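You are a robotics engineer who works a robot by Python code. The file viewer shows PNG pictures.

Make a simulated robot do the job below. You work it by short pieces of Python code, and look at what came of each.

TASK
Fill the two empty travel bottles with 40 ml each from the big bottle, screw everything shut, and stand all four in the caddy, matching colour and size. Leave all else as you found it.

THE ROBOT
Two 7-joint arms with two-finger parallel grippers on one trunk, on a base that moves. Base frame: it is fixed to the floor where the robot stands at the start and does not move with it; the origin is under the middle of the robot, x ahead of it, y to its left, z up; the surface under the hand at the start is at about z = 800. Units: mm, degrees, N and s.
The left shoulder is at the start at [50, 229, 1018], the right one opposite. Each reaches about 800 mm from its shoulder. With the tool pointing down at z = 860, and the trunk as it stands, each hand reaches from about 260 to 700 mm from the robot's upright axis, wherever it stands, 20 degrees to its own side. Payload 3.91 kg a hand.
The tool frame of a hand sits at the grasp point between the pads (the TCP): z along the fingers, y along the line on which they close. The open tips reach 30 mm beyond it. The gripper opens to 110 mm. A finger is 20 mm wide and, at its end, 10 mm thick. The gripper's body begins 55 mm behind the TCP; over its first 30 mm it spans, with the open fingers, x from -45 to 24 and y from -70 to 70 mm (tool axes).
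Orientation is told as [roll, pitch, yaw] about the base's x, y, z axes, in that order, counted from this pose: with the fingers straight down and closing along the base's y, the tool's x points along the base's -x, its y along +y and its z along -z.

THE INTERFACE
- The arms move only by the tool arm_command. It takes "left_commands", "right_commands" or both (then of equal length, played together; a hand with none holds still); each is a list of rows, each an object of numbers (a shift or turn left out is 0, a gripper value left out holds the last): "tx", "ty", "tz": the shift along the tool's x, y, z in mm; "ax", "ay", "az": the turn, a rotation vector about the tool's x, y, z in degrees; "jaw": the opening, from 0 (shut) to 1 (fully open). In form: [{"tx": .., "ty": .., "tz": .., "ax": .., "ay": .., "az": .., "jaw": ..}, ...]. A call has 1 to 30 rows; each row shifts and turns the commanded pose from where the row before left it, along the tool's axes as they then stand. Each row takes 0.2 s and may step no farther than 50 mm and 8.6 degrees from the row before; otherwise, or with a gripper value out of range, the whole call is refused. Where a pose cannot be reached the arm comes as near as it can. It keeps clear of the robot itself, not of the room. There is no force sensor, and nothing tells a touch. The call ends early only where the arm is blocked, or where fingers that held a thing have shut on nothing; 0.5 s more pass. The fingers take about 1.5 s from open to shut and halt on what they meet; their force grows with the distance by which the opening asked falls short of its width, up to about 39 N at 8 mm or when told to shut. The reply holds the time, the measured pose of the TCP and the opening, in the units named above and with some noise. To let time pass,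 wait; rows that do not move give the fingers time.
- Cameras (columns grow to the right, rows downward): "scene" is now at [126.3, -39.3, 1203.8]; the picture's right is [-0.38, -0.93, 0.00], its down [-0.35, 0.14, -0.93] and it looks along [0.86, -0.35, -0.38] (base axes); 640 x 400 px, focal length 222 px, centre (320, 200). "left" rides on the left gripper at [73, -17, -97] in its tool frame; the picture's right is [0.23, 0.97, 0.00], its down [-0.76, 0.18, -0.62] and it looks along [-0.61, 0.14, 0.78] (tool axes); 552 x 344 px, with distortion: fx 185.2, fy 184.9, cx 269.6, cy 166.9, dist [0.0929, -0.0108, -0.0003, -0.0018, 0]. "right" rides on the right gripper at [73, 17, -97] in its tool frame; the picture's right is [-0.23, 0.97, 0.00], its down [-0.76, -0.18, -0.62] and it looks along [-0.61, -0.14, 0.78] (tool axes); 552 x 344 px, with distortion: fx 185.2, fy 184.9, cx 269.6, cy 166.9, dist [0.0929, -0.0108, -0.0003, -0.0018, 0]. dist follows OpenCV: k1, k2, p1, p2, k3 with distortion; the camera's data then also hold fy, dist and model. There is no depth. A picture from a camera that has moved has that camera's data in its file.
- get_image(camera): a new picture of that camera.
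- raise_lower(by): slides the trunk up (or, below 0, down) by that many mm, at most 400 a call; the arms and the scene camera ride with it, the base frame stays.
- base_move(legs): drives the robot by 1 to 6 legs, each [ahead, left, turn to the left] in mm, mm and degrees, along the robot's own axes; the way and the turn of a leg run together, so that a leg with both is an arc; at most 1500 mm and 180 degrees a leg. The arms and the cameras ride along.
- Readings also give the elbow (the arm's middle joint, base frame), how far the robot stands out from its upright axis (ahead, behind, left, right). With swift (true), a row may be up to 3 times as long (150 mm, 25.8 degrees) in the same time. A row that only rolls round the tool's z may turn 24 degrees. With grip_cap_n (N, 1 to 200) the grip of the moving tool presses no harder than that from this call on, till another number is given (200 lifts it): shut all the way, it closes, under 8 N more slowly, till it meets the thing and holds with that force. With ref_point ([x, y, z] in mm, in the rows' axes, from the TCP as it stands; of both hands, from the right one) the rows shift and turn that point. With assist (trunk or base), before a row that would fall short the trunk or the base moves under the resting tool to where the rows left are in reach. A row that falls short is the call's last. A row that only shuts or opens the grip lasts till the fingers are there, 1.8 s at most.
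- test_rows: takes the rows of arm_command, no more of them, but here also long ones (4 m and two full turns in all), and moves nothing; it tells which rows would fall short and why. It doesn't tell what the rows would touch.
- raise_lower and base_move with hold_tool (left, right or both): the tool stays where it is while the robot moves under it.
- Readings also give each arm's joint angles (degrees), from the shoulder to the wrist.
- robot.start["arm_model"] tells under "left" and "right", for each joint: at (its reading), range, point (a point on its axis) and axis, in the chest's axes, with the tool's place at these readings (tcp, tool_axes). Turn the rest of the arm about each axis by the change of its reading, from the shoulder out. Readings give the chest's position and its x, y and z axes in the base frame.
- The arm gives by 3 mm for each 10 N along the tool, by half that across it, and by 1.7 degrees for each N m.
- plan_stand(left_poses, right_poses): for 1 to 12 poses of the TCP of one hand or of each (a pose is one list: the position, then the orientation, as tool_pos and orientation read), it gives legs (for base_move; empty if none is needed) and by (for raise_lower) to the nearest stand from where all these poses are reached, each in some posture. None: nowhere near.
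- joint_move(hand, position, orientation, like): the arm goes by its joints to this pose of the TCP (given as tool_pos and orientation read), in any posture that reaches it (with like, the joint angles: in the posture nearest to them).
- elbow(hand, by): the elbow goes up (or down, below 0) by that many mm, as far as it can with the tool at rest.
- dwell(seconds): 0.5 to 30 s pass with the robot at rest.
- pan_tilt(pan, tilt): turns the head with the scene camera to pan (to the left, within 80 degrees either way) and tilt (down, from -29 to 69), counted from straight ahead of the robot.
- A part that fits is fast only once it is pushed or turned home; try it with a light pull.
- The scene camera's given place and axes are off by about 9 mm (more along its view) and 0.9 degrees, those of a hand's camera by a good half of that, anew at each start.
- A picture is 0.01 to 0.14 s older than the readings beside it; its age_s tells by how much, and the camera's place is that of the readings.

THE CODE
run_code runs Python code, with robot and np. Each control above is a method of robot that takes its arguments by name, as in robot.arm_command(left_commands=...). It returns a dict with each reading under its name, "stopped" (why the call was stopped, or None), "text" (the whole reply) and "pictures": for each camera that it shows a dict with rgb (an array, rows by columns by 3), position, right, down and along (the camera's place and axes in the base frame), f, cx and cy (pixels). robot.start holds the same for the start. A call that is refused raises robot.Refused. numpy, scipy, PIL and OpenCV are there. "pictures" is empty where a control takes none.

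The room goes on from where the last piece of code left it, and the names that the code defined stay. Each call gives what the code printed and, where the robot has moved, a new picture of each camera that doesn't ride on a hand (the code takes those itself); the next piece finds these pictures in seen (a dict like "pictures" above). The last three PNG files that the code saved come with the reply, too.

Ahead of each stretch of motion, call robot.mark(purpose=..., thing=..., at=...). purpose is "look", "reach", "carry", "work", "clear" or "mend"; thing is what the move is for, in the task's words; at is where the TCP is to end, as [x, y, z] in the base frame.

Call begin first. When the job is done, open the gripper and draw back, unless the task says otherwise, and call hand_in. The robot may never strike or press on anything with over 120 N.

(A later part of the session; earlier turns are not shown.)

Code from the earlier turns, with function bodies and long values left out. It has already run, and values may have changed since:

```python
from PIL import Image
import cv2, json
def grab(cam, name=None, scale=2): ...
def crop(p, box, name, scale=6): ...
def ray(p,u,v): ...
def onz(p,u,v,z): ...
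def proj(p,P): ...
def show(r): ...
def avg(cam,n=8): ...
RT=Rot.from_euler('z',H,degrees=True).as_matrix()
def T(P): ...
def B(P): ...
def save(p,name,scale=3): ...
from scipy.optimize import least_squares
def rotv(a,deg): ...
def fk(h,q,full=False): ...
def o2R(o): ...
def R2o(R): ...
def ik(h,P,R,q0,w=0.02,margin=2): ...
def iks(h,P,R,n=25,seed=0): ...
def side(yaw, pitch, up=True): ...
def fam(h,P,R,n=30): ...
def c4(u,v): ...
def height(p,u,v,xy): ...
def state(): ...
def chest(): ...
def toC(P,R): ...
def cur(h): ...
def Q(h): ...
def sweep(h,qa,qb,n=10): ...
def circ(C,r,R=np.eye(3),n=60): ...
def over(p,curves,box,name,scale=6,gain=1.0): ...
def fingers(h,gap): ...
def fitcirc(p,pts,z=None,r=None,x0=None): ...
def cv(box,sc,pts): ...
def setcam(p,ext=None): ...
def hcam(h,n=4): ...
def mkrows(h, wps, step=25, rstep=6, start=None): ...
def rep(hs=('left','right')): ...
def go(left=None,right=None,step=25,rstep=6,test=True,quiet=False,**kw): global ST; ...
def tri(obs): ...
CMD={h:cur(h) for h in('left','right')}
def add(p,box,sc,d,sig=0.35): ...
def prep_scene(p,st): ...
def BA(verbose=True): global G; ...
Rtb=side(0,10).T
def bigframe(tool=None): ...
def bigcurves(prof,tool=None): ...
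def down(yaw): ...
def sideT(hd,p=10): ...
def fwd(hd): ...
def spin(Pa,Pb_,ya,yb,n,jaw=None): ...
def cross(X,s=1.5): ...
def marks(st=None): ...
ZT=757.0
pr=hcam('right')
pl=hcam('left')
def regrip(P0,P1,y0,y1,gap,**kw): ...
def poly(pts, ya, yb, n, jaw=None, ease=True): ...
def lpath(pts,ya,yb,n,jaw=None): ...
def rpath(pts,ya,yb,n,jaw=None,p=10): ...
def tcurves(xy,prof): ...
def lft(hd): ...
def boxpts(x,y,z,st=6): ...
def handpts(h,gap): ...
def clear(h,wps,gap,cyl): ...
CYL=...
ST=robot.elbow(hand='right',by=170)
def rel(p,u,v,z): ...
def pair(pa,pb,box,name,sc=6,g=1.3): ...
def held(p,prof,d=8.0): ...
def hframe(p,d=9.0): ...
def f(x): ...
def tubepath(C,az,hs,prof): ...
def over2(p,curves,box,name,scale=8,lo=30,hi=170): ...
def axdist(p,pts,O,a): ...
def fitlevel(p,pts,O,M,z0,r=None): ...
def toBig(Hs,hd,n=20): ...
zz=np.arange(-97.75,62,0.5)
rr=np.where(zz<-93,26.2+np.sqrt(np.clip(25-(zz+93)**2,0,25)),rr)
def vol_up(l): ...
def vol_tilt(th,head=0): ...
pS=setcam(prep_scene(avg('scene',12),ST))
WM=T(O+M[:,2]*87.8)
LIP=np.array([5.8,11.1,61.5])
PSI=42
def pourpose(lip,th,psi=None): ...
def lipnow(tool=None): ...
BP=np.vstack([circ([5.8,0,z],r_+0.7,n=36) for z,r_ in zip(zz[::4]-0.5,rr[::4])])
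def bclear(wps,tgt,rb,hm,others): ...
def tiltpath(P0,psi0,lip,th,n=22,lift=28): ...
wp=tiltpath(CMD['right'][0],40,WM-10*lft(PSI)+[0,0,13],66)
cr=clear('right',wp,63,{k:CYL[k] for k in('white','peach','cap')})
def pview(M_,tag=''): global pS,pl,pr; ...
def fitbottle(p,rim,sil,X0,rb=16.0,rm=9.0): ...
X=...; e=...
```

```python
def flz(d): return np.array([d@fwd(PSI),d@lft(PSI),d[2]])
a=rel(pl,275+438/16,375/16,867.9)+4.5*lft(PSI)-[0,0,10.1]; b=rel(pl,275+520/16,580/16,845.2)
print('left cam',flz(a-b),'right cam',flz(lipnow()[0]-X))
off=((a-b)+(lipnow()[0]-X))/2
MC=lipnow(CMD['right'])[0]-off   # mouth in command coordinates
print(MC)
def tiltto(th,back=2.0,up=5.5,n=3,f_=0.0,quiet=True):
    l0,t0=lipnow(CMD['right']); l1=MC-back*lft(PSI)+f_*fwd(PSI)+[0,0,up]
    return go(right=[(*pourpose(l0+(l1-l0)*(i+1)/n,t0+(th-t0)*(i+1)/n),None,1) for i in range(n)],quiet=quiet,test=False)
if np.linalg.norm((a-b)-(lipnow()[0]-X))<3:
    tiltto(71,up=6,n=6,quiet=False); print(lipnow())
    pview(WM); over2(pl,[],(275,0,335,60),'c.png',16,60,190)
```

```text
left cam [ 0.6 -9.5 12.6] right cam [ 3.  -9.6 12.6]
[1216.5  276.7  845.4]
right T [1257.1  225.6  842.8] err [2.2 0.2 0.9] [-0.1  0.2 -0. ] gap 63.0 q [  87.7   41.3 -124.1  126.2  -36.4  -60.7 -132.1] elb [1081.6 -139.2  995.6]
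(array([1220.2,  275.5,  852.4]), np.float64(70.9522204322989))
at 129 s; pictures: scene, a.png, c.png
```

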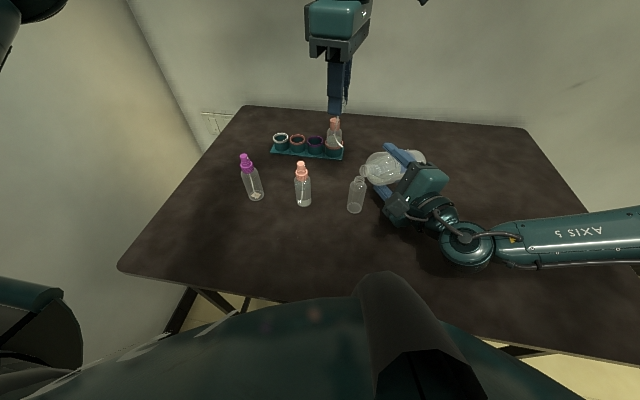

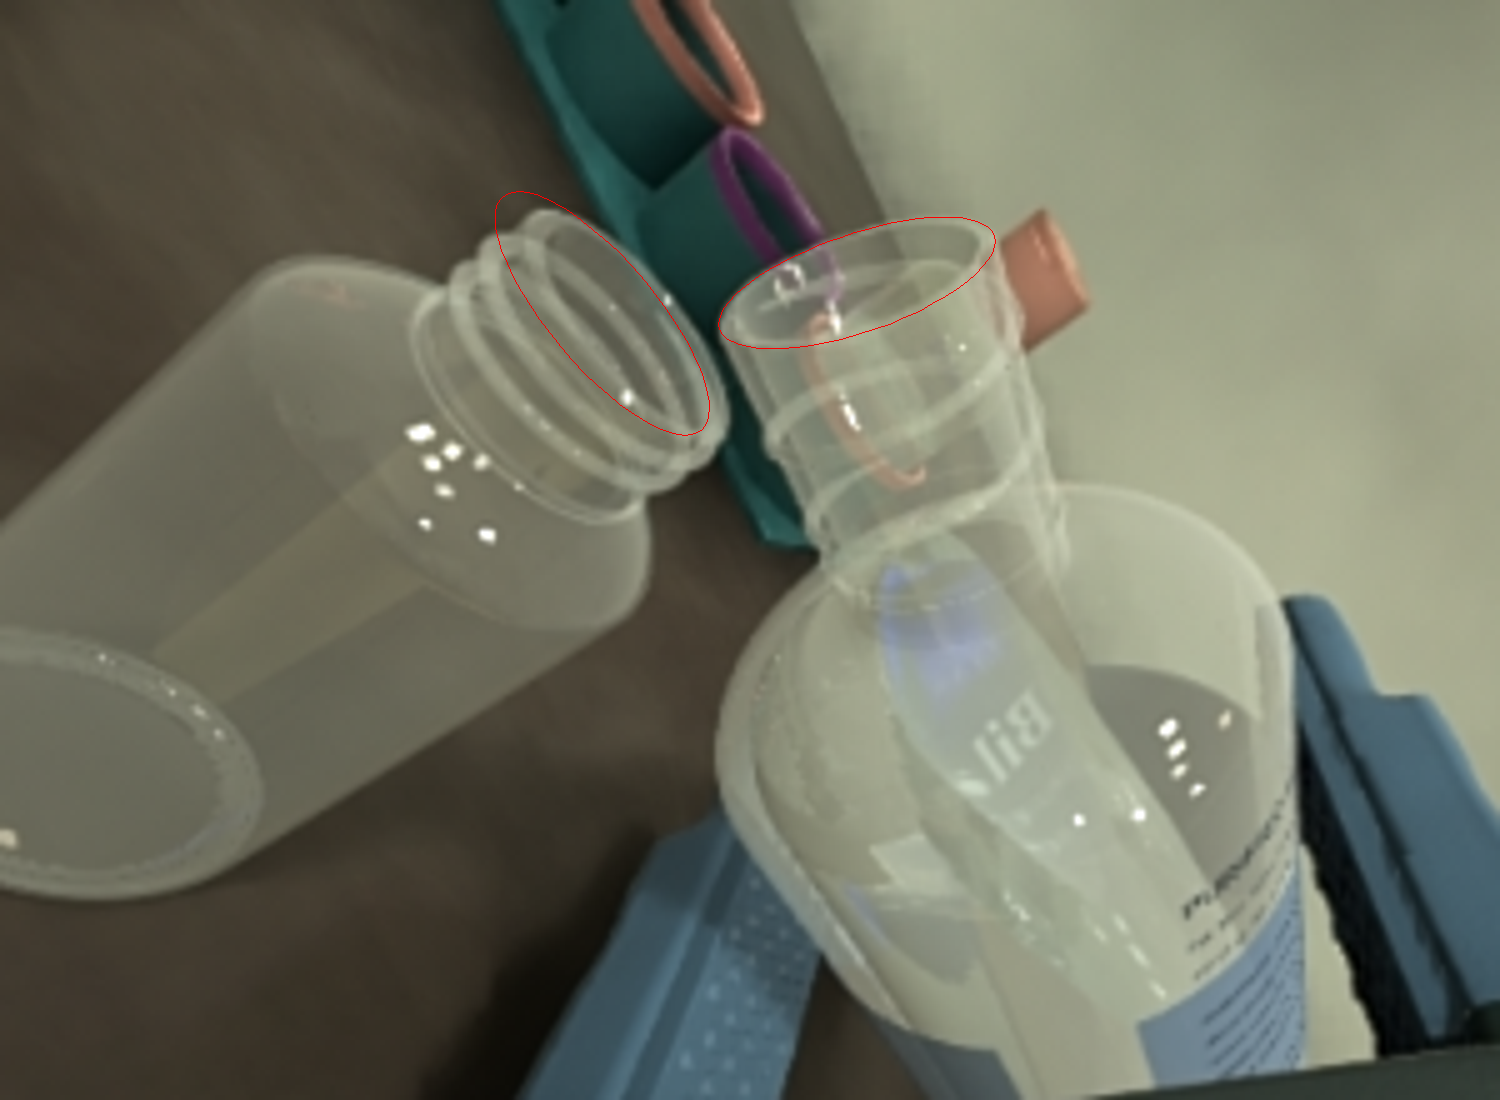

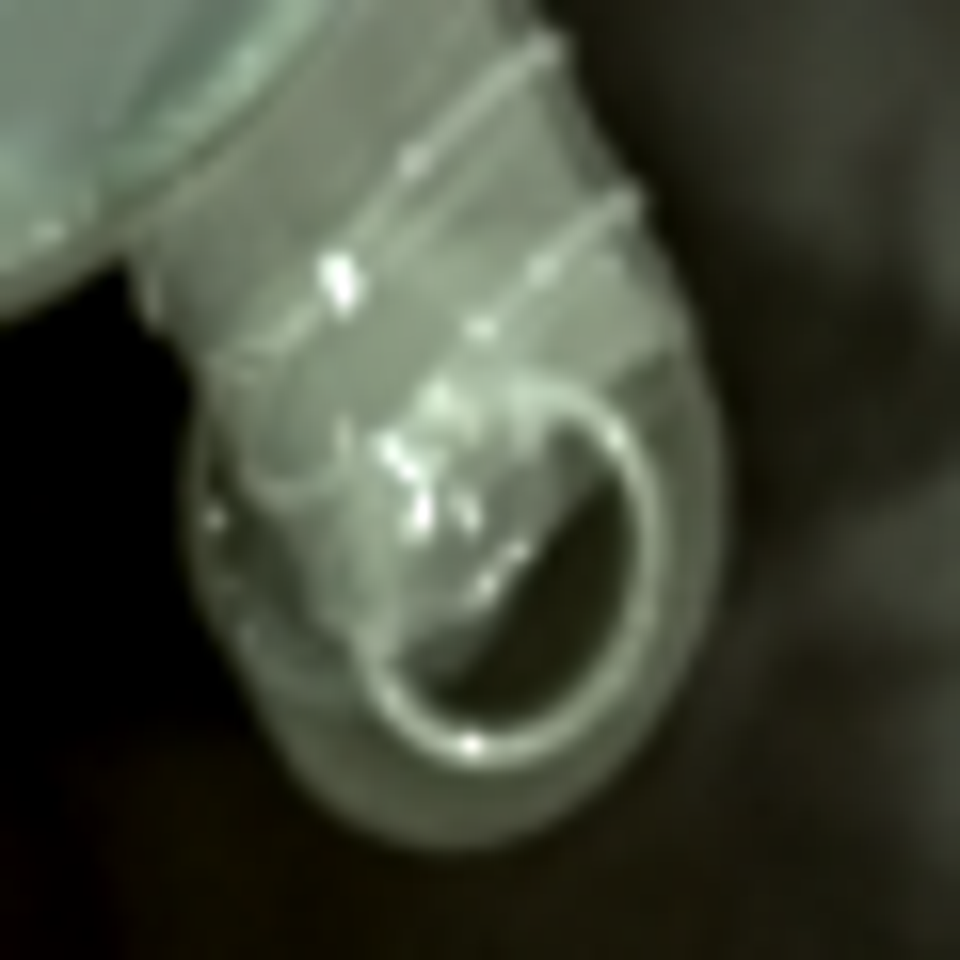

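```python
X,e=fitbottle(pr,cv((60,0),5,[(522,225),(548,208),(600,230),(660,290),(710,360),(729,415),(705,447)]),cv((60,0),5,[(200,330),(10,515),(550,667),(400,760),(260,848)]),X)
print(X,e,flz(lipnow()[0]-X)); XM=X.copy()
def rectify(p,Xm,W=26,z0=-14,z1=122,s=4):
    # upright view of the bottle: vertical plane through its axis, facing the camera
    O=B([Xm[0],Xm[1],ZT]); d=O-p['position']; d[2]=0; d/=np.linalg.norm(d); e=np.array([d[1],-d[0],0])
    a,z=np.meshgrid(np.arange(-W,W,1/s),np.arange(z1,z0,-1/s)); P=O+a[...,None]*e+z[...,None]*np.array([0,0,1.])
    uv=proj(p,P.reshape(-1,3)).reshape(*a.shape,2).astype(np.float32)-0.5
    return cv2.remap(p['rgbf'].astype(np.float32),uv[...,0],uv[...,1],cv2.INTER_CUBIC)
def strip(ims,name,lo=30,hi=160):
    Image.fromarray(np.clip((np.hstack(ims)-lo)*255/(hi-lo),0,255).astype(np.uint8)).save(name)
ref=rectify(pr,XM); ims=[ref]; LOG=[]
for th in (72.5,73.5,74.3,75.0,75.7,76.4):
    tiltto(th,up=5,n=2); p=hcam('right',2); im=rectify(p,XM); ims.append(im); LOG.append((th,p))
    d=np.abs(cv2.blur(im-ref,(9,9)))[400:510,64:144].mean(); print(th,lipnow(),round(d,2),ST['t'])
    if d>4: break
strip(ims,'b.png'); pview(XM)
```

```text
[1217.9  276.6  846. ] 0.4266015304058346 [ 0.9 -2.3  6.3]
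72.5 (array([1220.6,  276.7,  851. ]), np.float64(72.184118839815)) 2.83 129.3
73.5 (array([1220.7,  276.7,  850.3]), np.float64(73.27168277550639)) 1.24 130.2
74.3 (array([1220.2,  275.9,  849.8]), np.float64(74.15686831249064)) 2.24 131.2
75.0 (array([1220.2,  275.9,  849.7]), np.float64(74.5676913101974)) 7.5 131.8
at 132 s; pictures: scene, b.png, a.png, c.png
```

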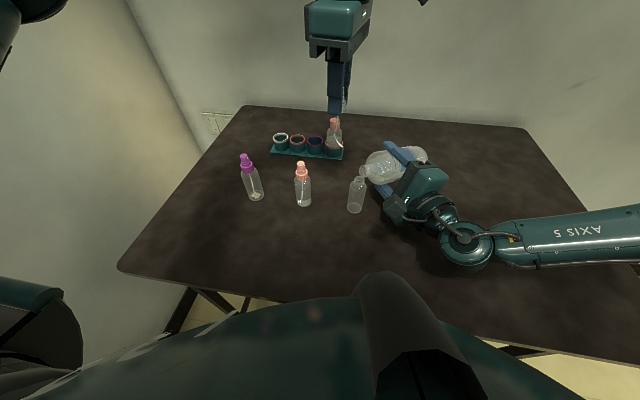

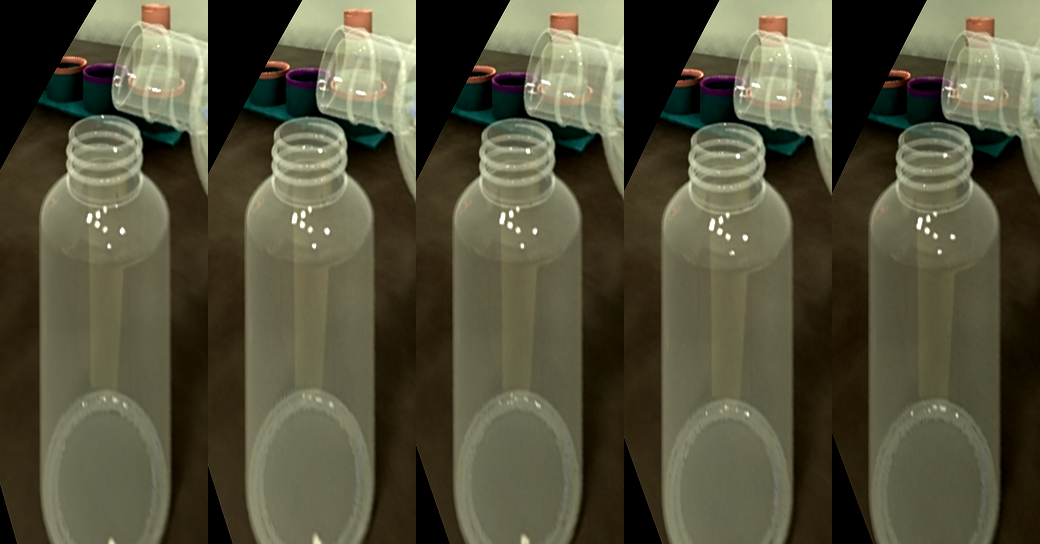

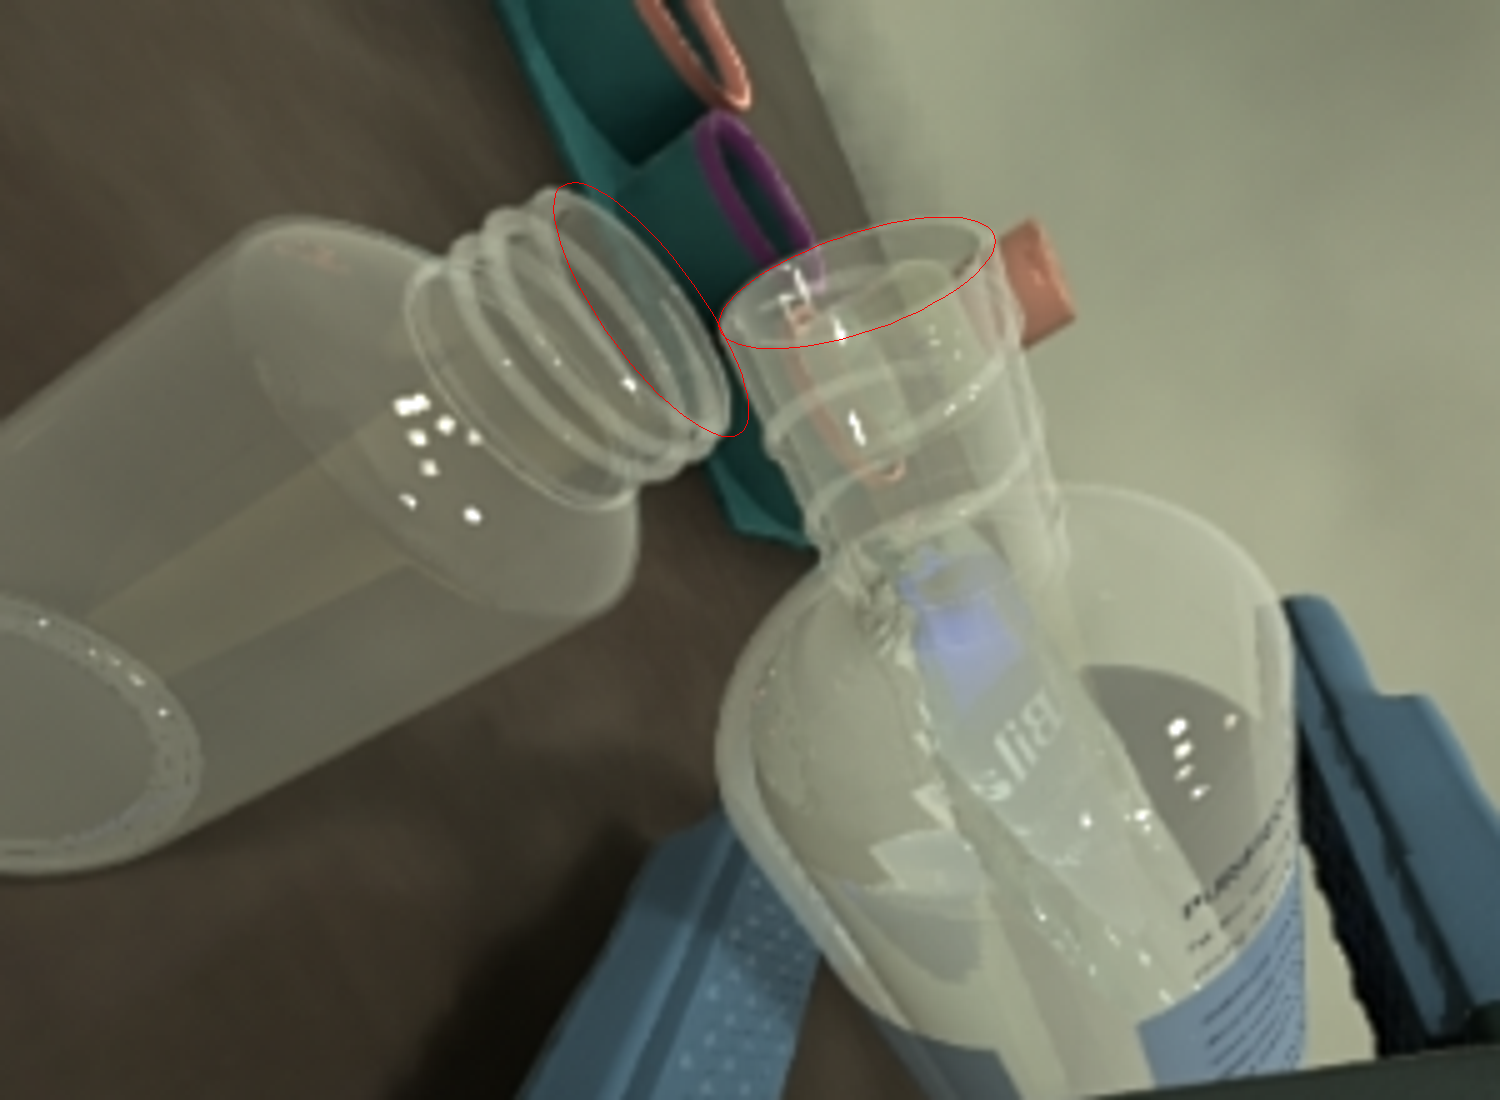

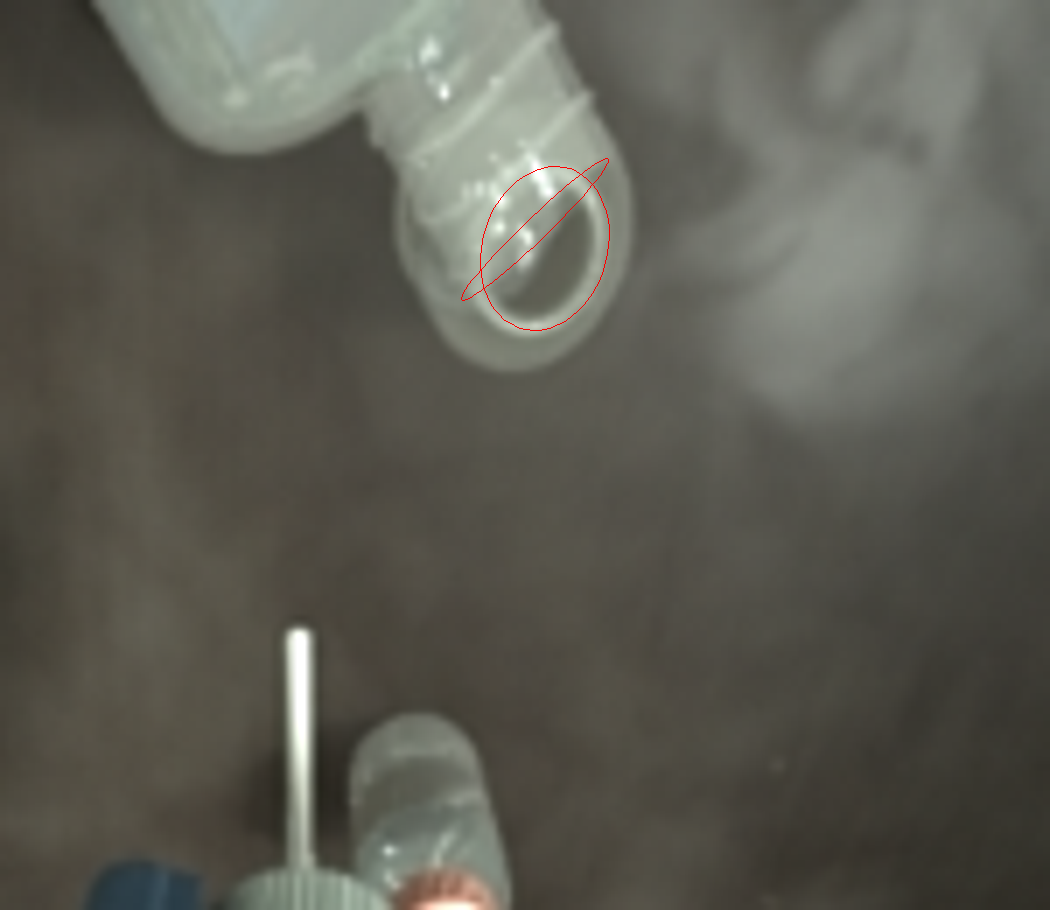

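```python
def ccam(n=2):
    p=hcam('right',n); p['tool']=CMD['right']; return setcam(p)
ims=[rectify(ccam(),MC)]
for th in (75.7,76.4):
    tiltto(th,back=1.3,up=5,n=2); p=ccam(); ims.append(rectify(p,MC)); LOG.append((th,p)); print(th,lipnow(),ST['t'])
strip(ims,'b.png'); over(p,[],(60,0,360,220),'a.png',5,1.3)
```

```text
75.7 (array([1220.1,  276.6,  850.5]), np.float64(75.55144435133649)) 132.9
76.4 (array([1219.9,  276.9,  850.9]), np.float64(76.2748874927883)) 134.0
at 134 s; pictures: scene, b.png, a.png
```

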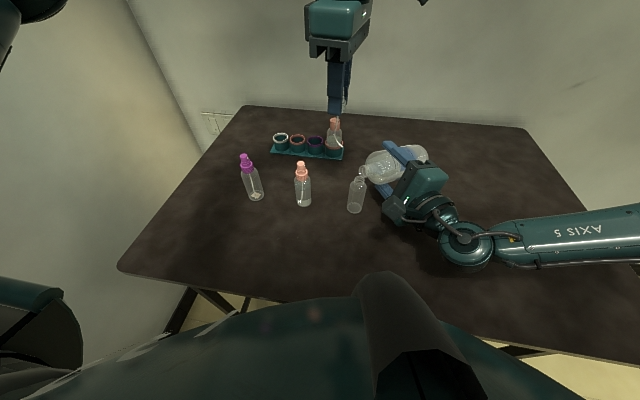

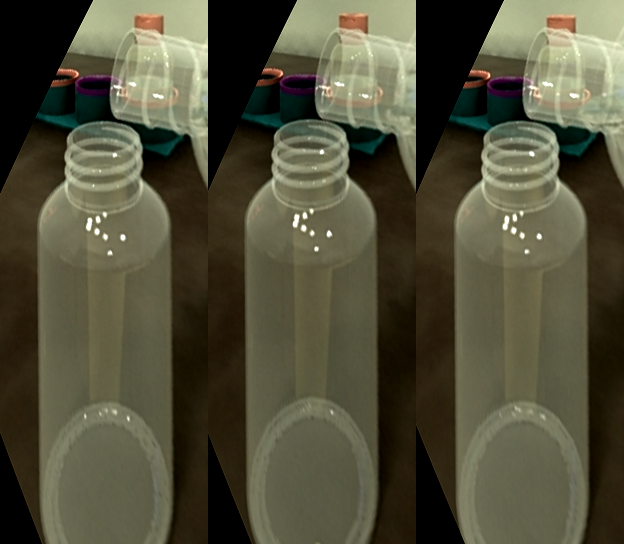

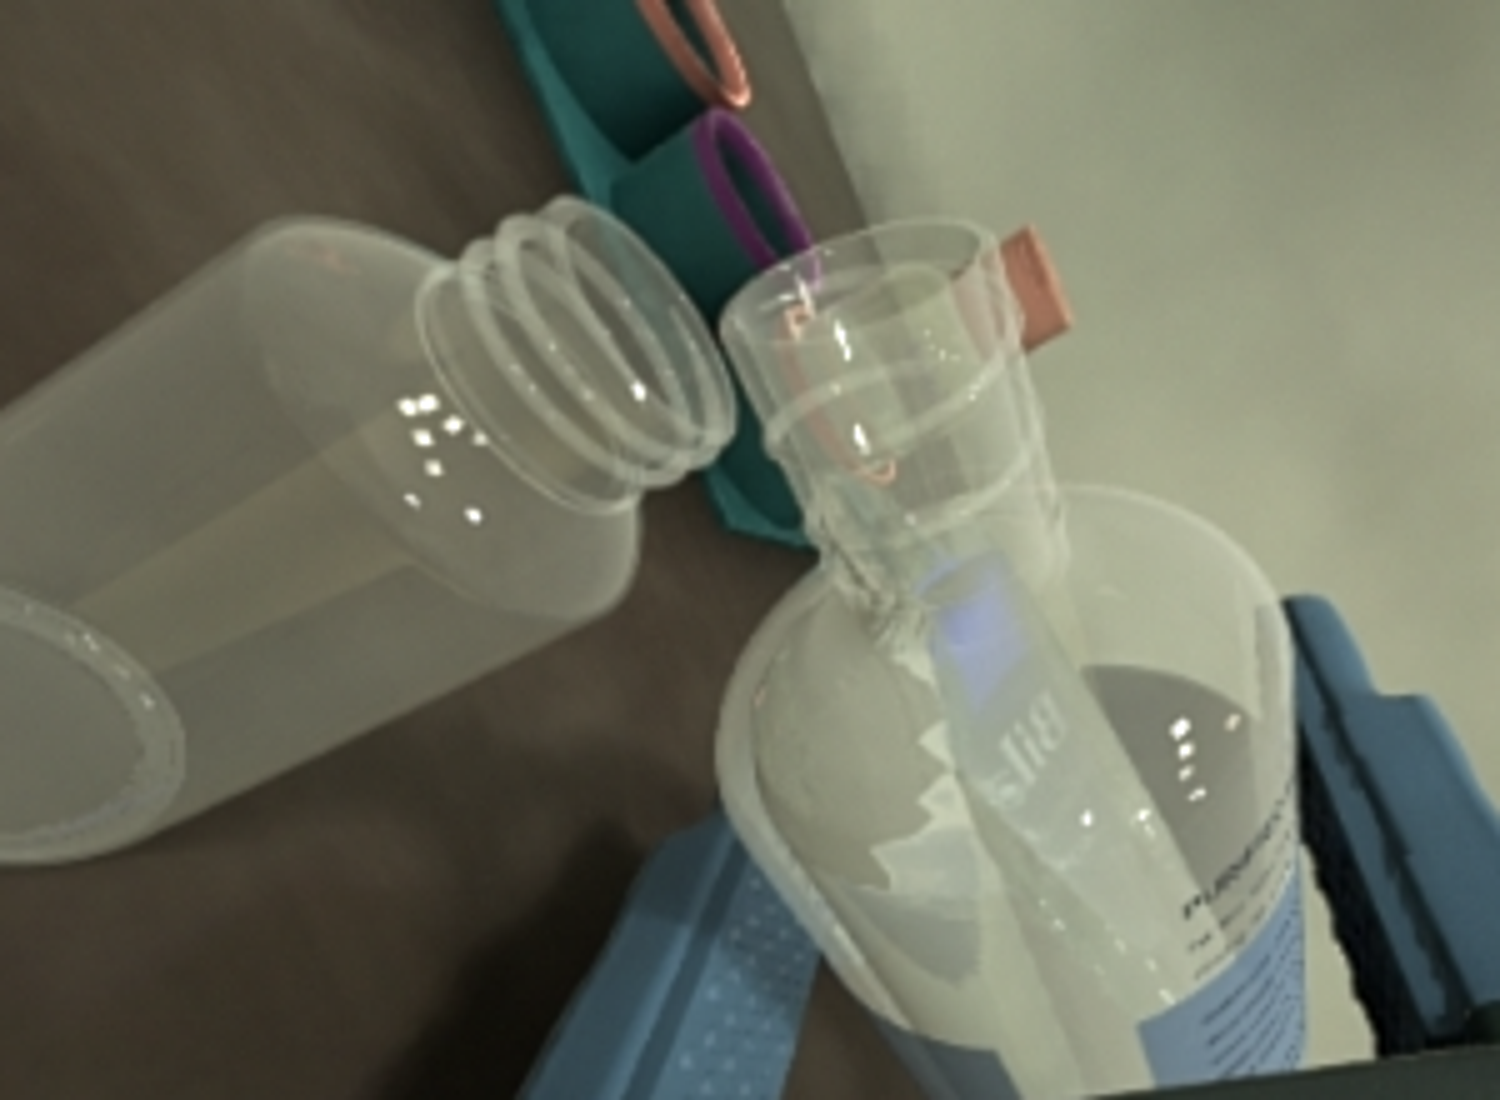

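```python
def steps(ths,back=1.3,up=5,n=2):
    global p
    ims=[rectify(ccam(),MC,s=6)]
    for th in ths:
        tiltto(th,back=back,up=up,n=n); p=ccam(); ims.append(rectify(p,MC,s=6)); LOG.append((th,p)); print(th,lipnow(),ST['t'])
    strip(ims,'b.png'); over(p,[],(60,0,360,220),'a.png',4,1.3)
steps((77.2,78.0))
```

```text
77.2 (array([1220.7,  277.6,  851.3]), np.float64(77.19520319066359)) 135.3
78.0 (array([1220.5,  277.6,  851. ]), np.float64(77.82038053387848)) 136.1
at 136 s; pictures: scene, b.png, a.png
```

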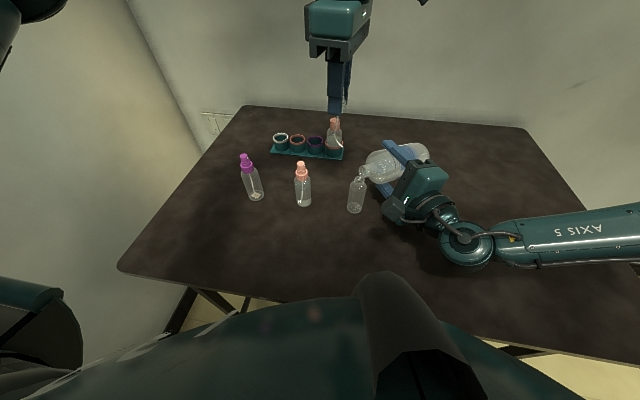

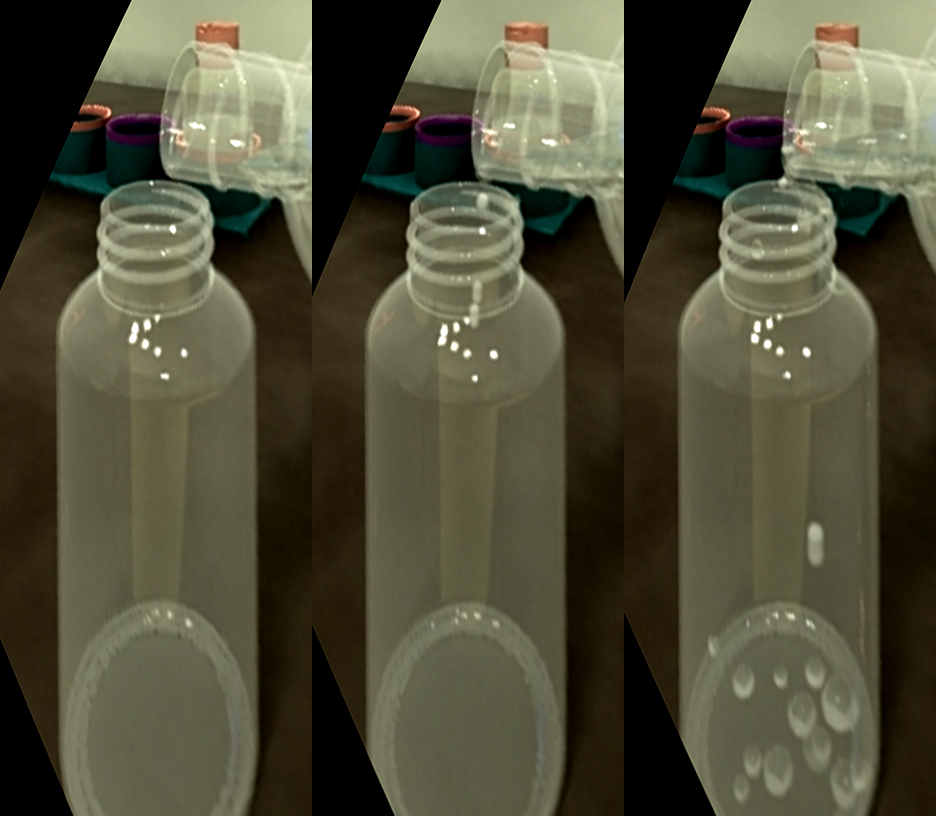

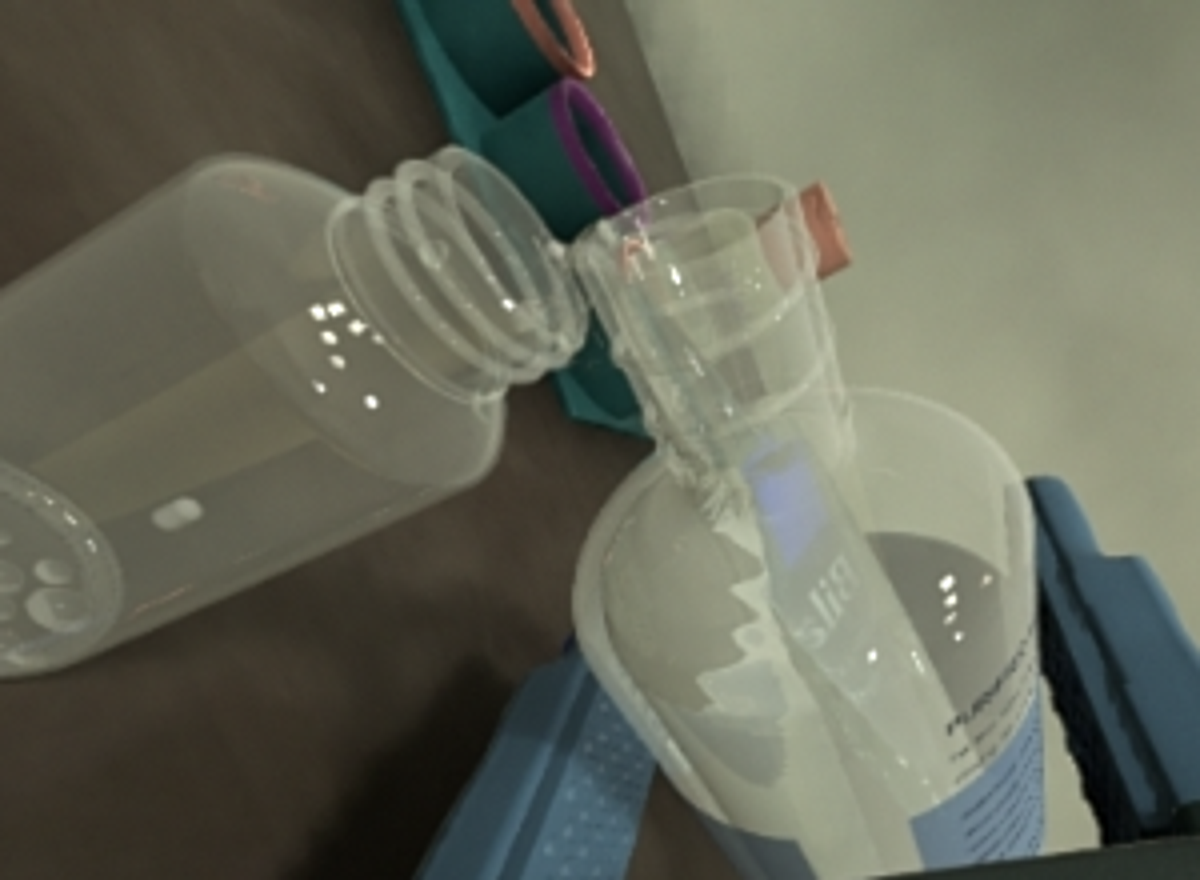

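```python
steps((79.0,79.8),back=0.3,up=4.6)
pl=hcam('left',2); over(pl,[],(230,0,380,130),'c.png',7,1.3)
```

```text
79.0 (array([1218.7,  277.6,  849.6]), np.float64(78.8856127009766)) 140.6
79.8 (array([1218.9,  277.9,  849.9]), np.float64(79.54563458800352)) 141.6
at 143 s; pictures: scene, b.png, a.png, c.png
```

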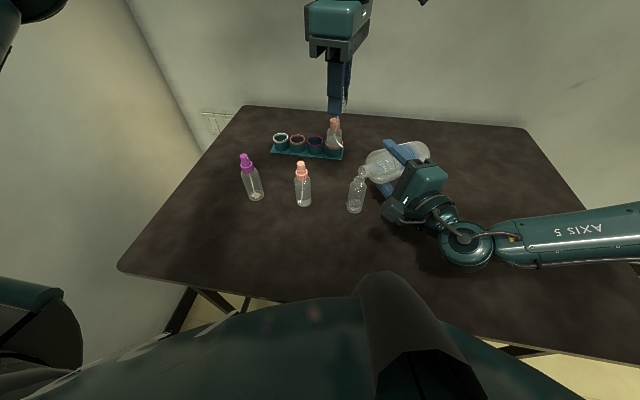

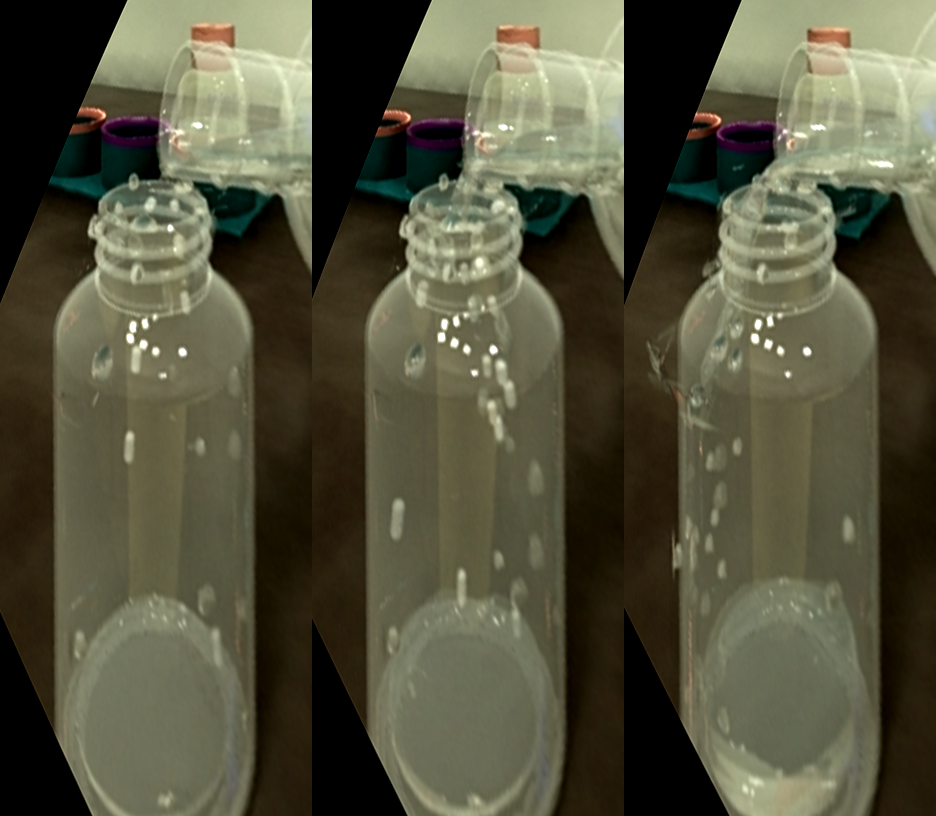

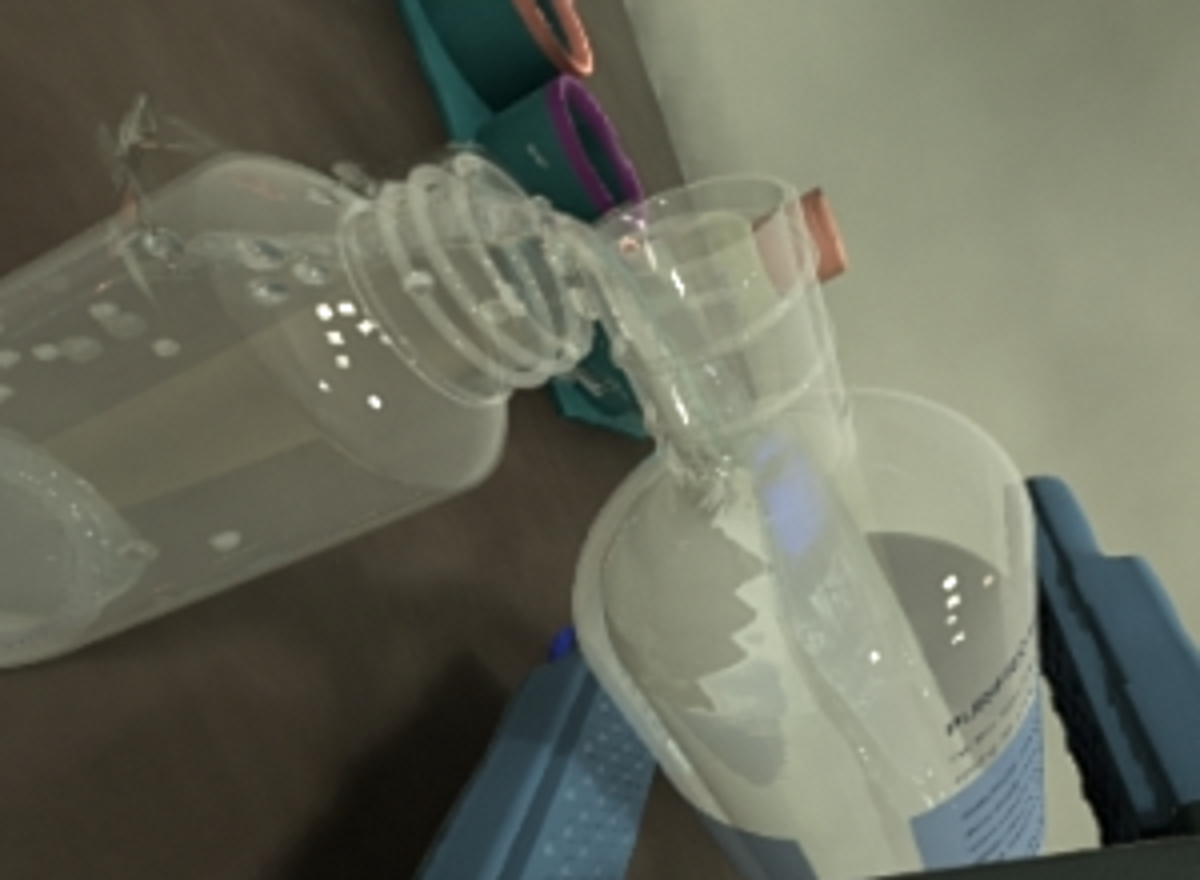

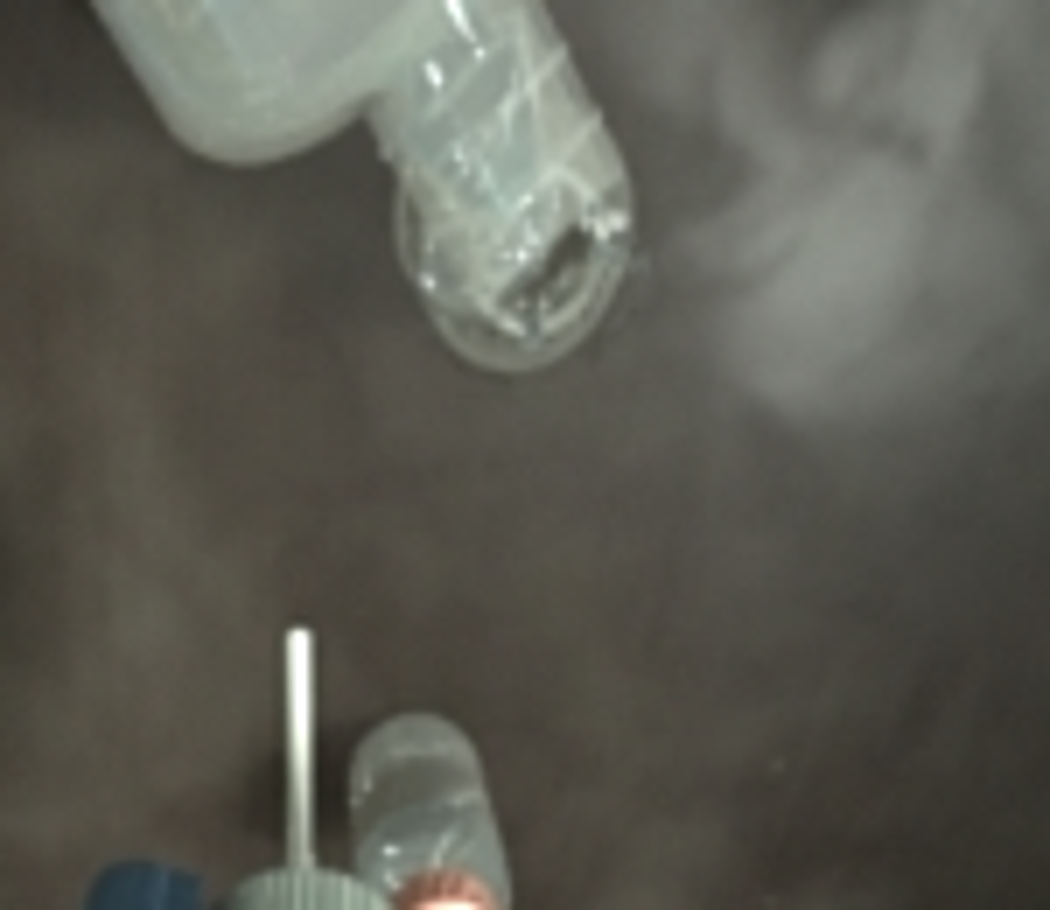

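```python
tiltto(79.7,back=2.3,up=3.4,n=1)
p=ccam(1); print(ST['t']); ims=[rectify(p,MC,s=6)]
pl=hcam('left',1); pS=setcam(prep_scene(avg('scene',1),ST)); p=ccam(1); ims.append(rectify(p,MC,s=6))
strip(ims,'b.png'); over(pl,[],(230,0,380,130),'c.png',7,1.3); over2(pS,[],(320,145,400,235),'a.png',10,10,170)
```

```text
146.8
at 147 s; pictures: scene, b.png, c.png, a.png
```

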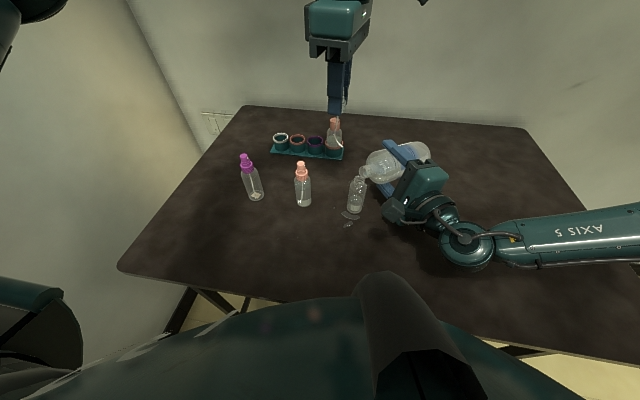

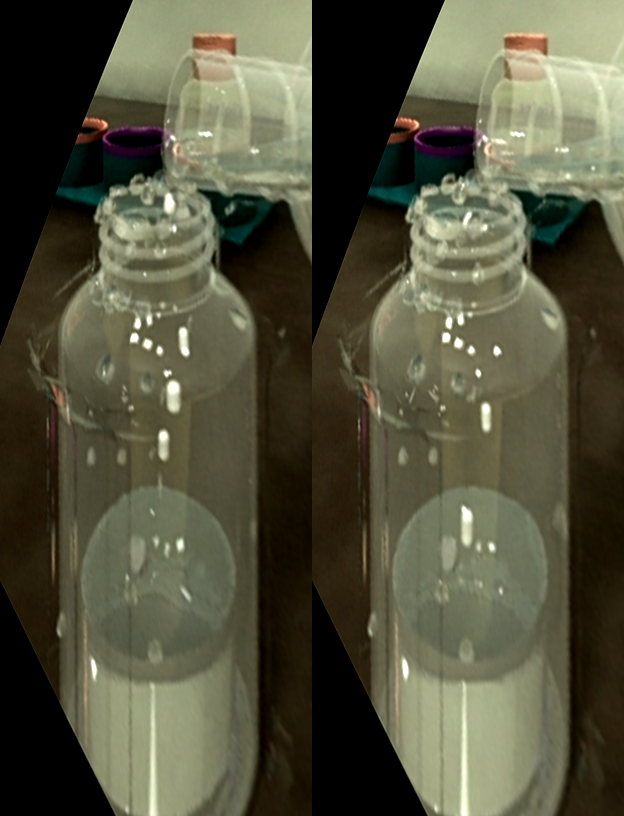

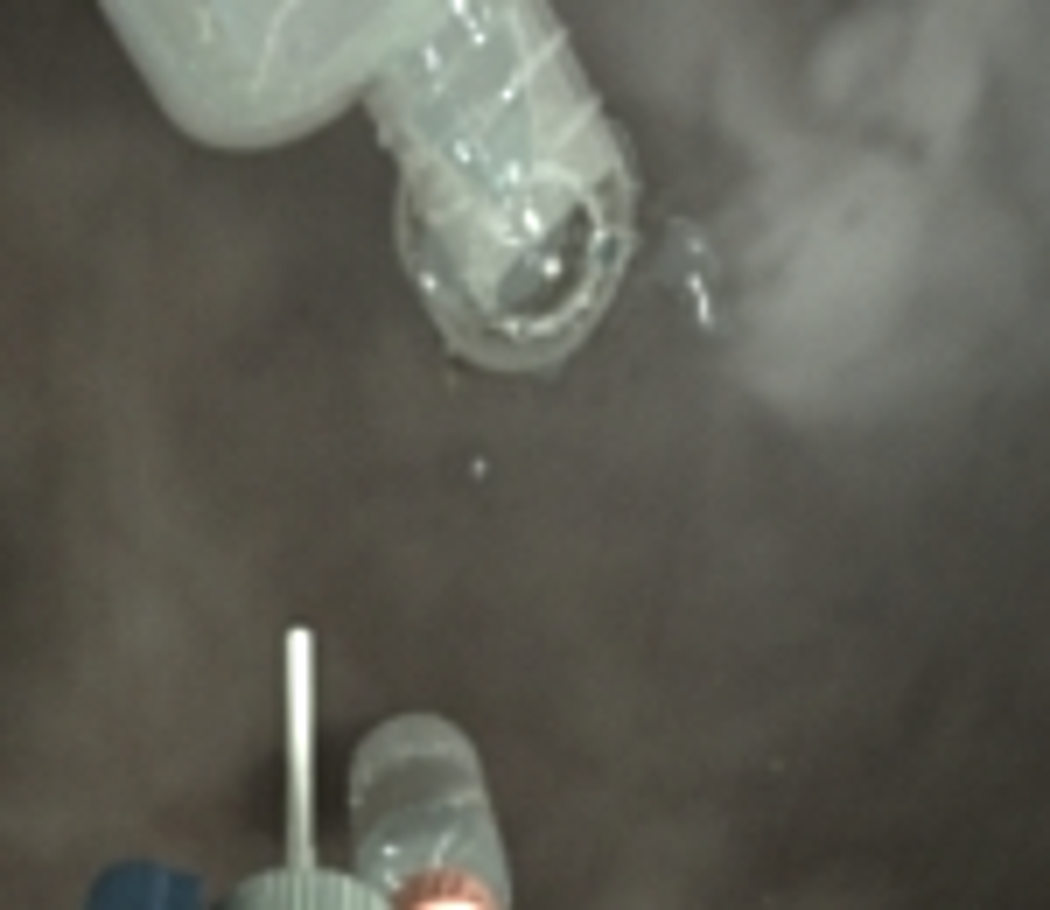

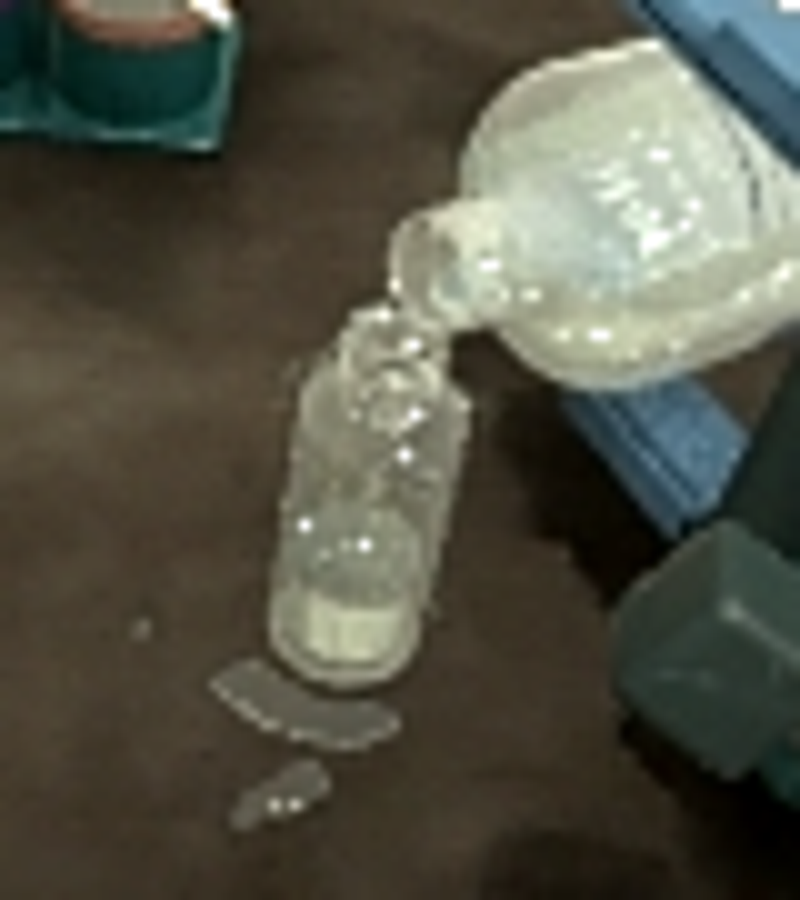

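```python
p=ccam(1); ims=[rectify(p,MC,s=6)]
tiltto(77.3,back=2.3,up=4.0,n=2); print(ST['t'])
ST=robot.dwell(seconds=1.5)
p=ccam(4); print(ST['t']); ims.append(rectify(p,MC,s=6))
pl=hcam('left',4); pS=setcam(prep_scene(avg('scene',4),ST)); p=ccam(4); ims.append(rectify(p,MC,s=6))
strip(ims,'b.png'); over(p,[],(0,0,400,260),'c.png',4,1.3); over2(pS,[],(320,145,400,235),'a.png',10,10,170)
```

```text
151.7
153.2
at 153 s; pictures: scene, b.png, c.png, a.png
```

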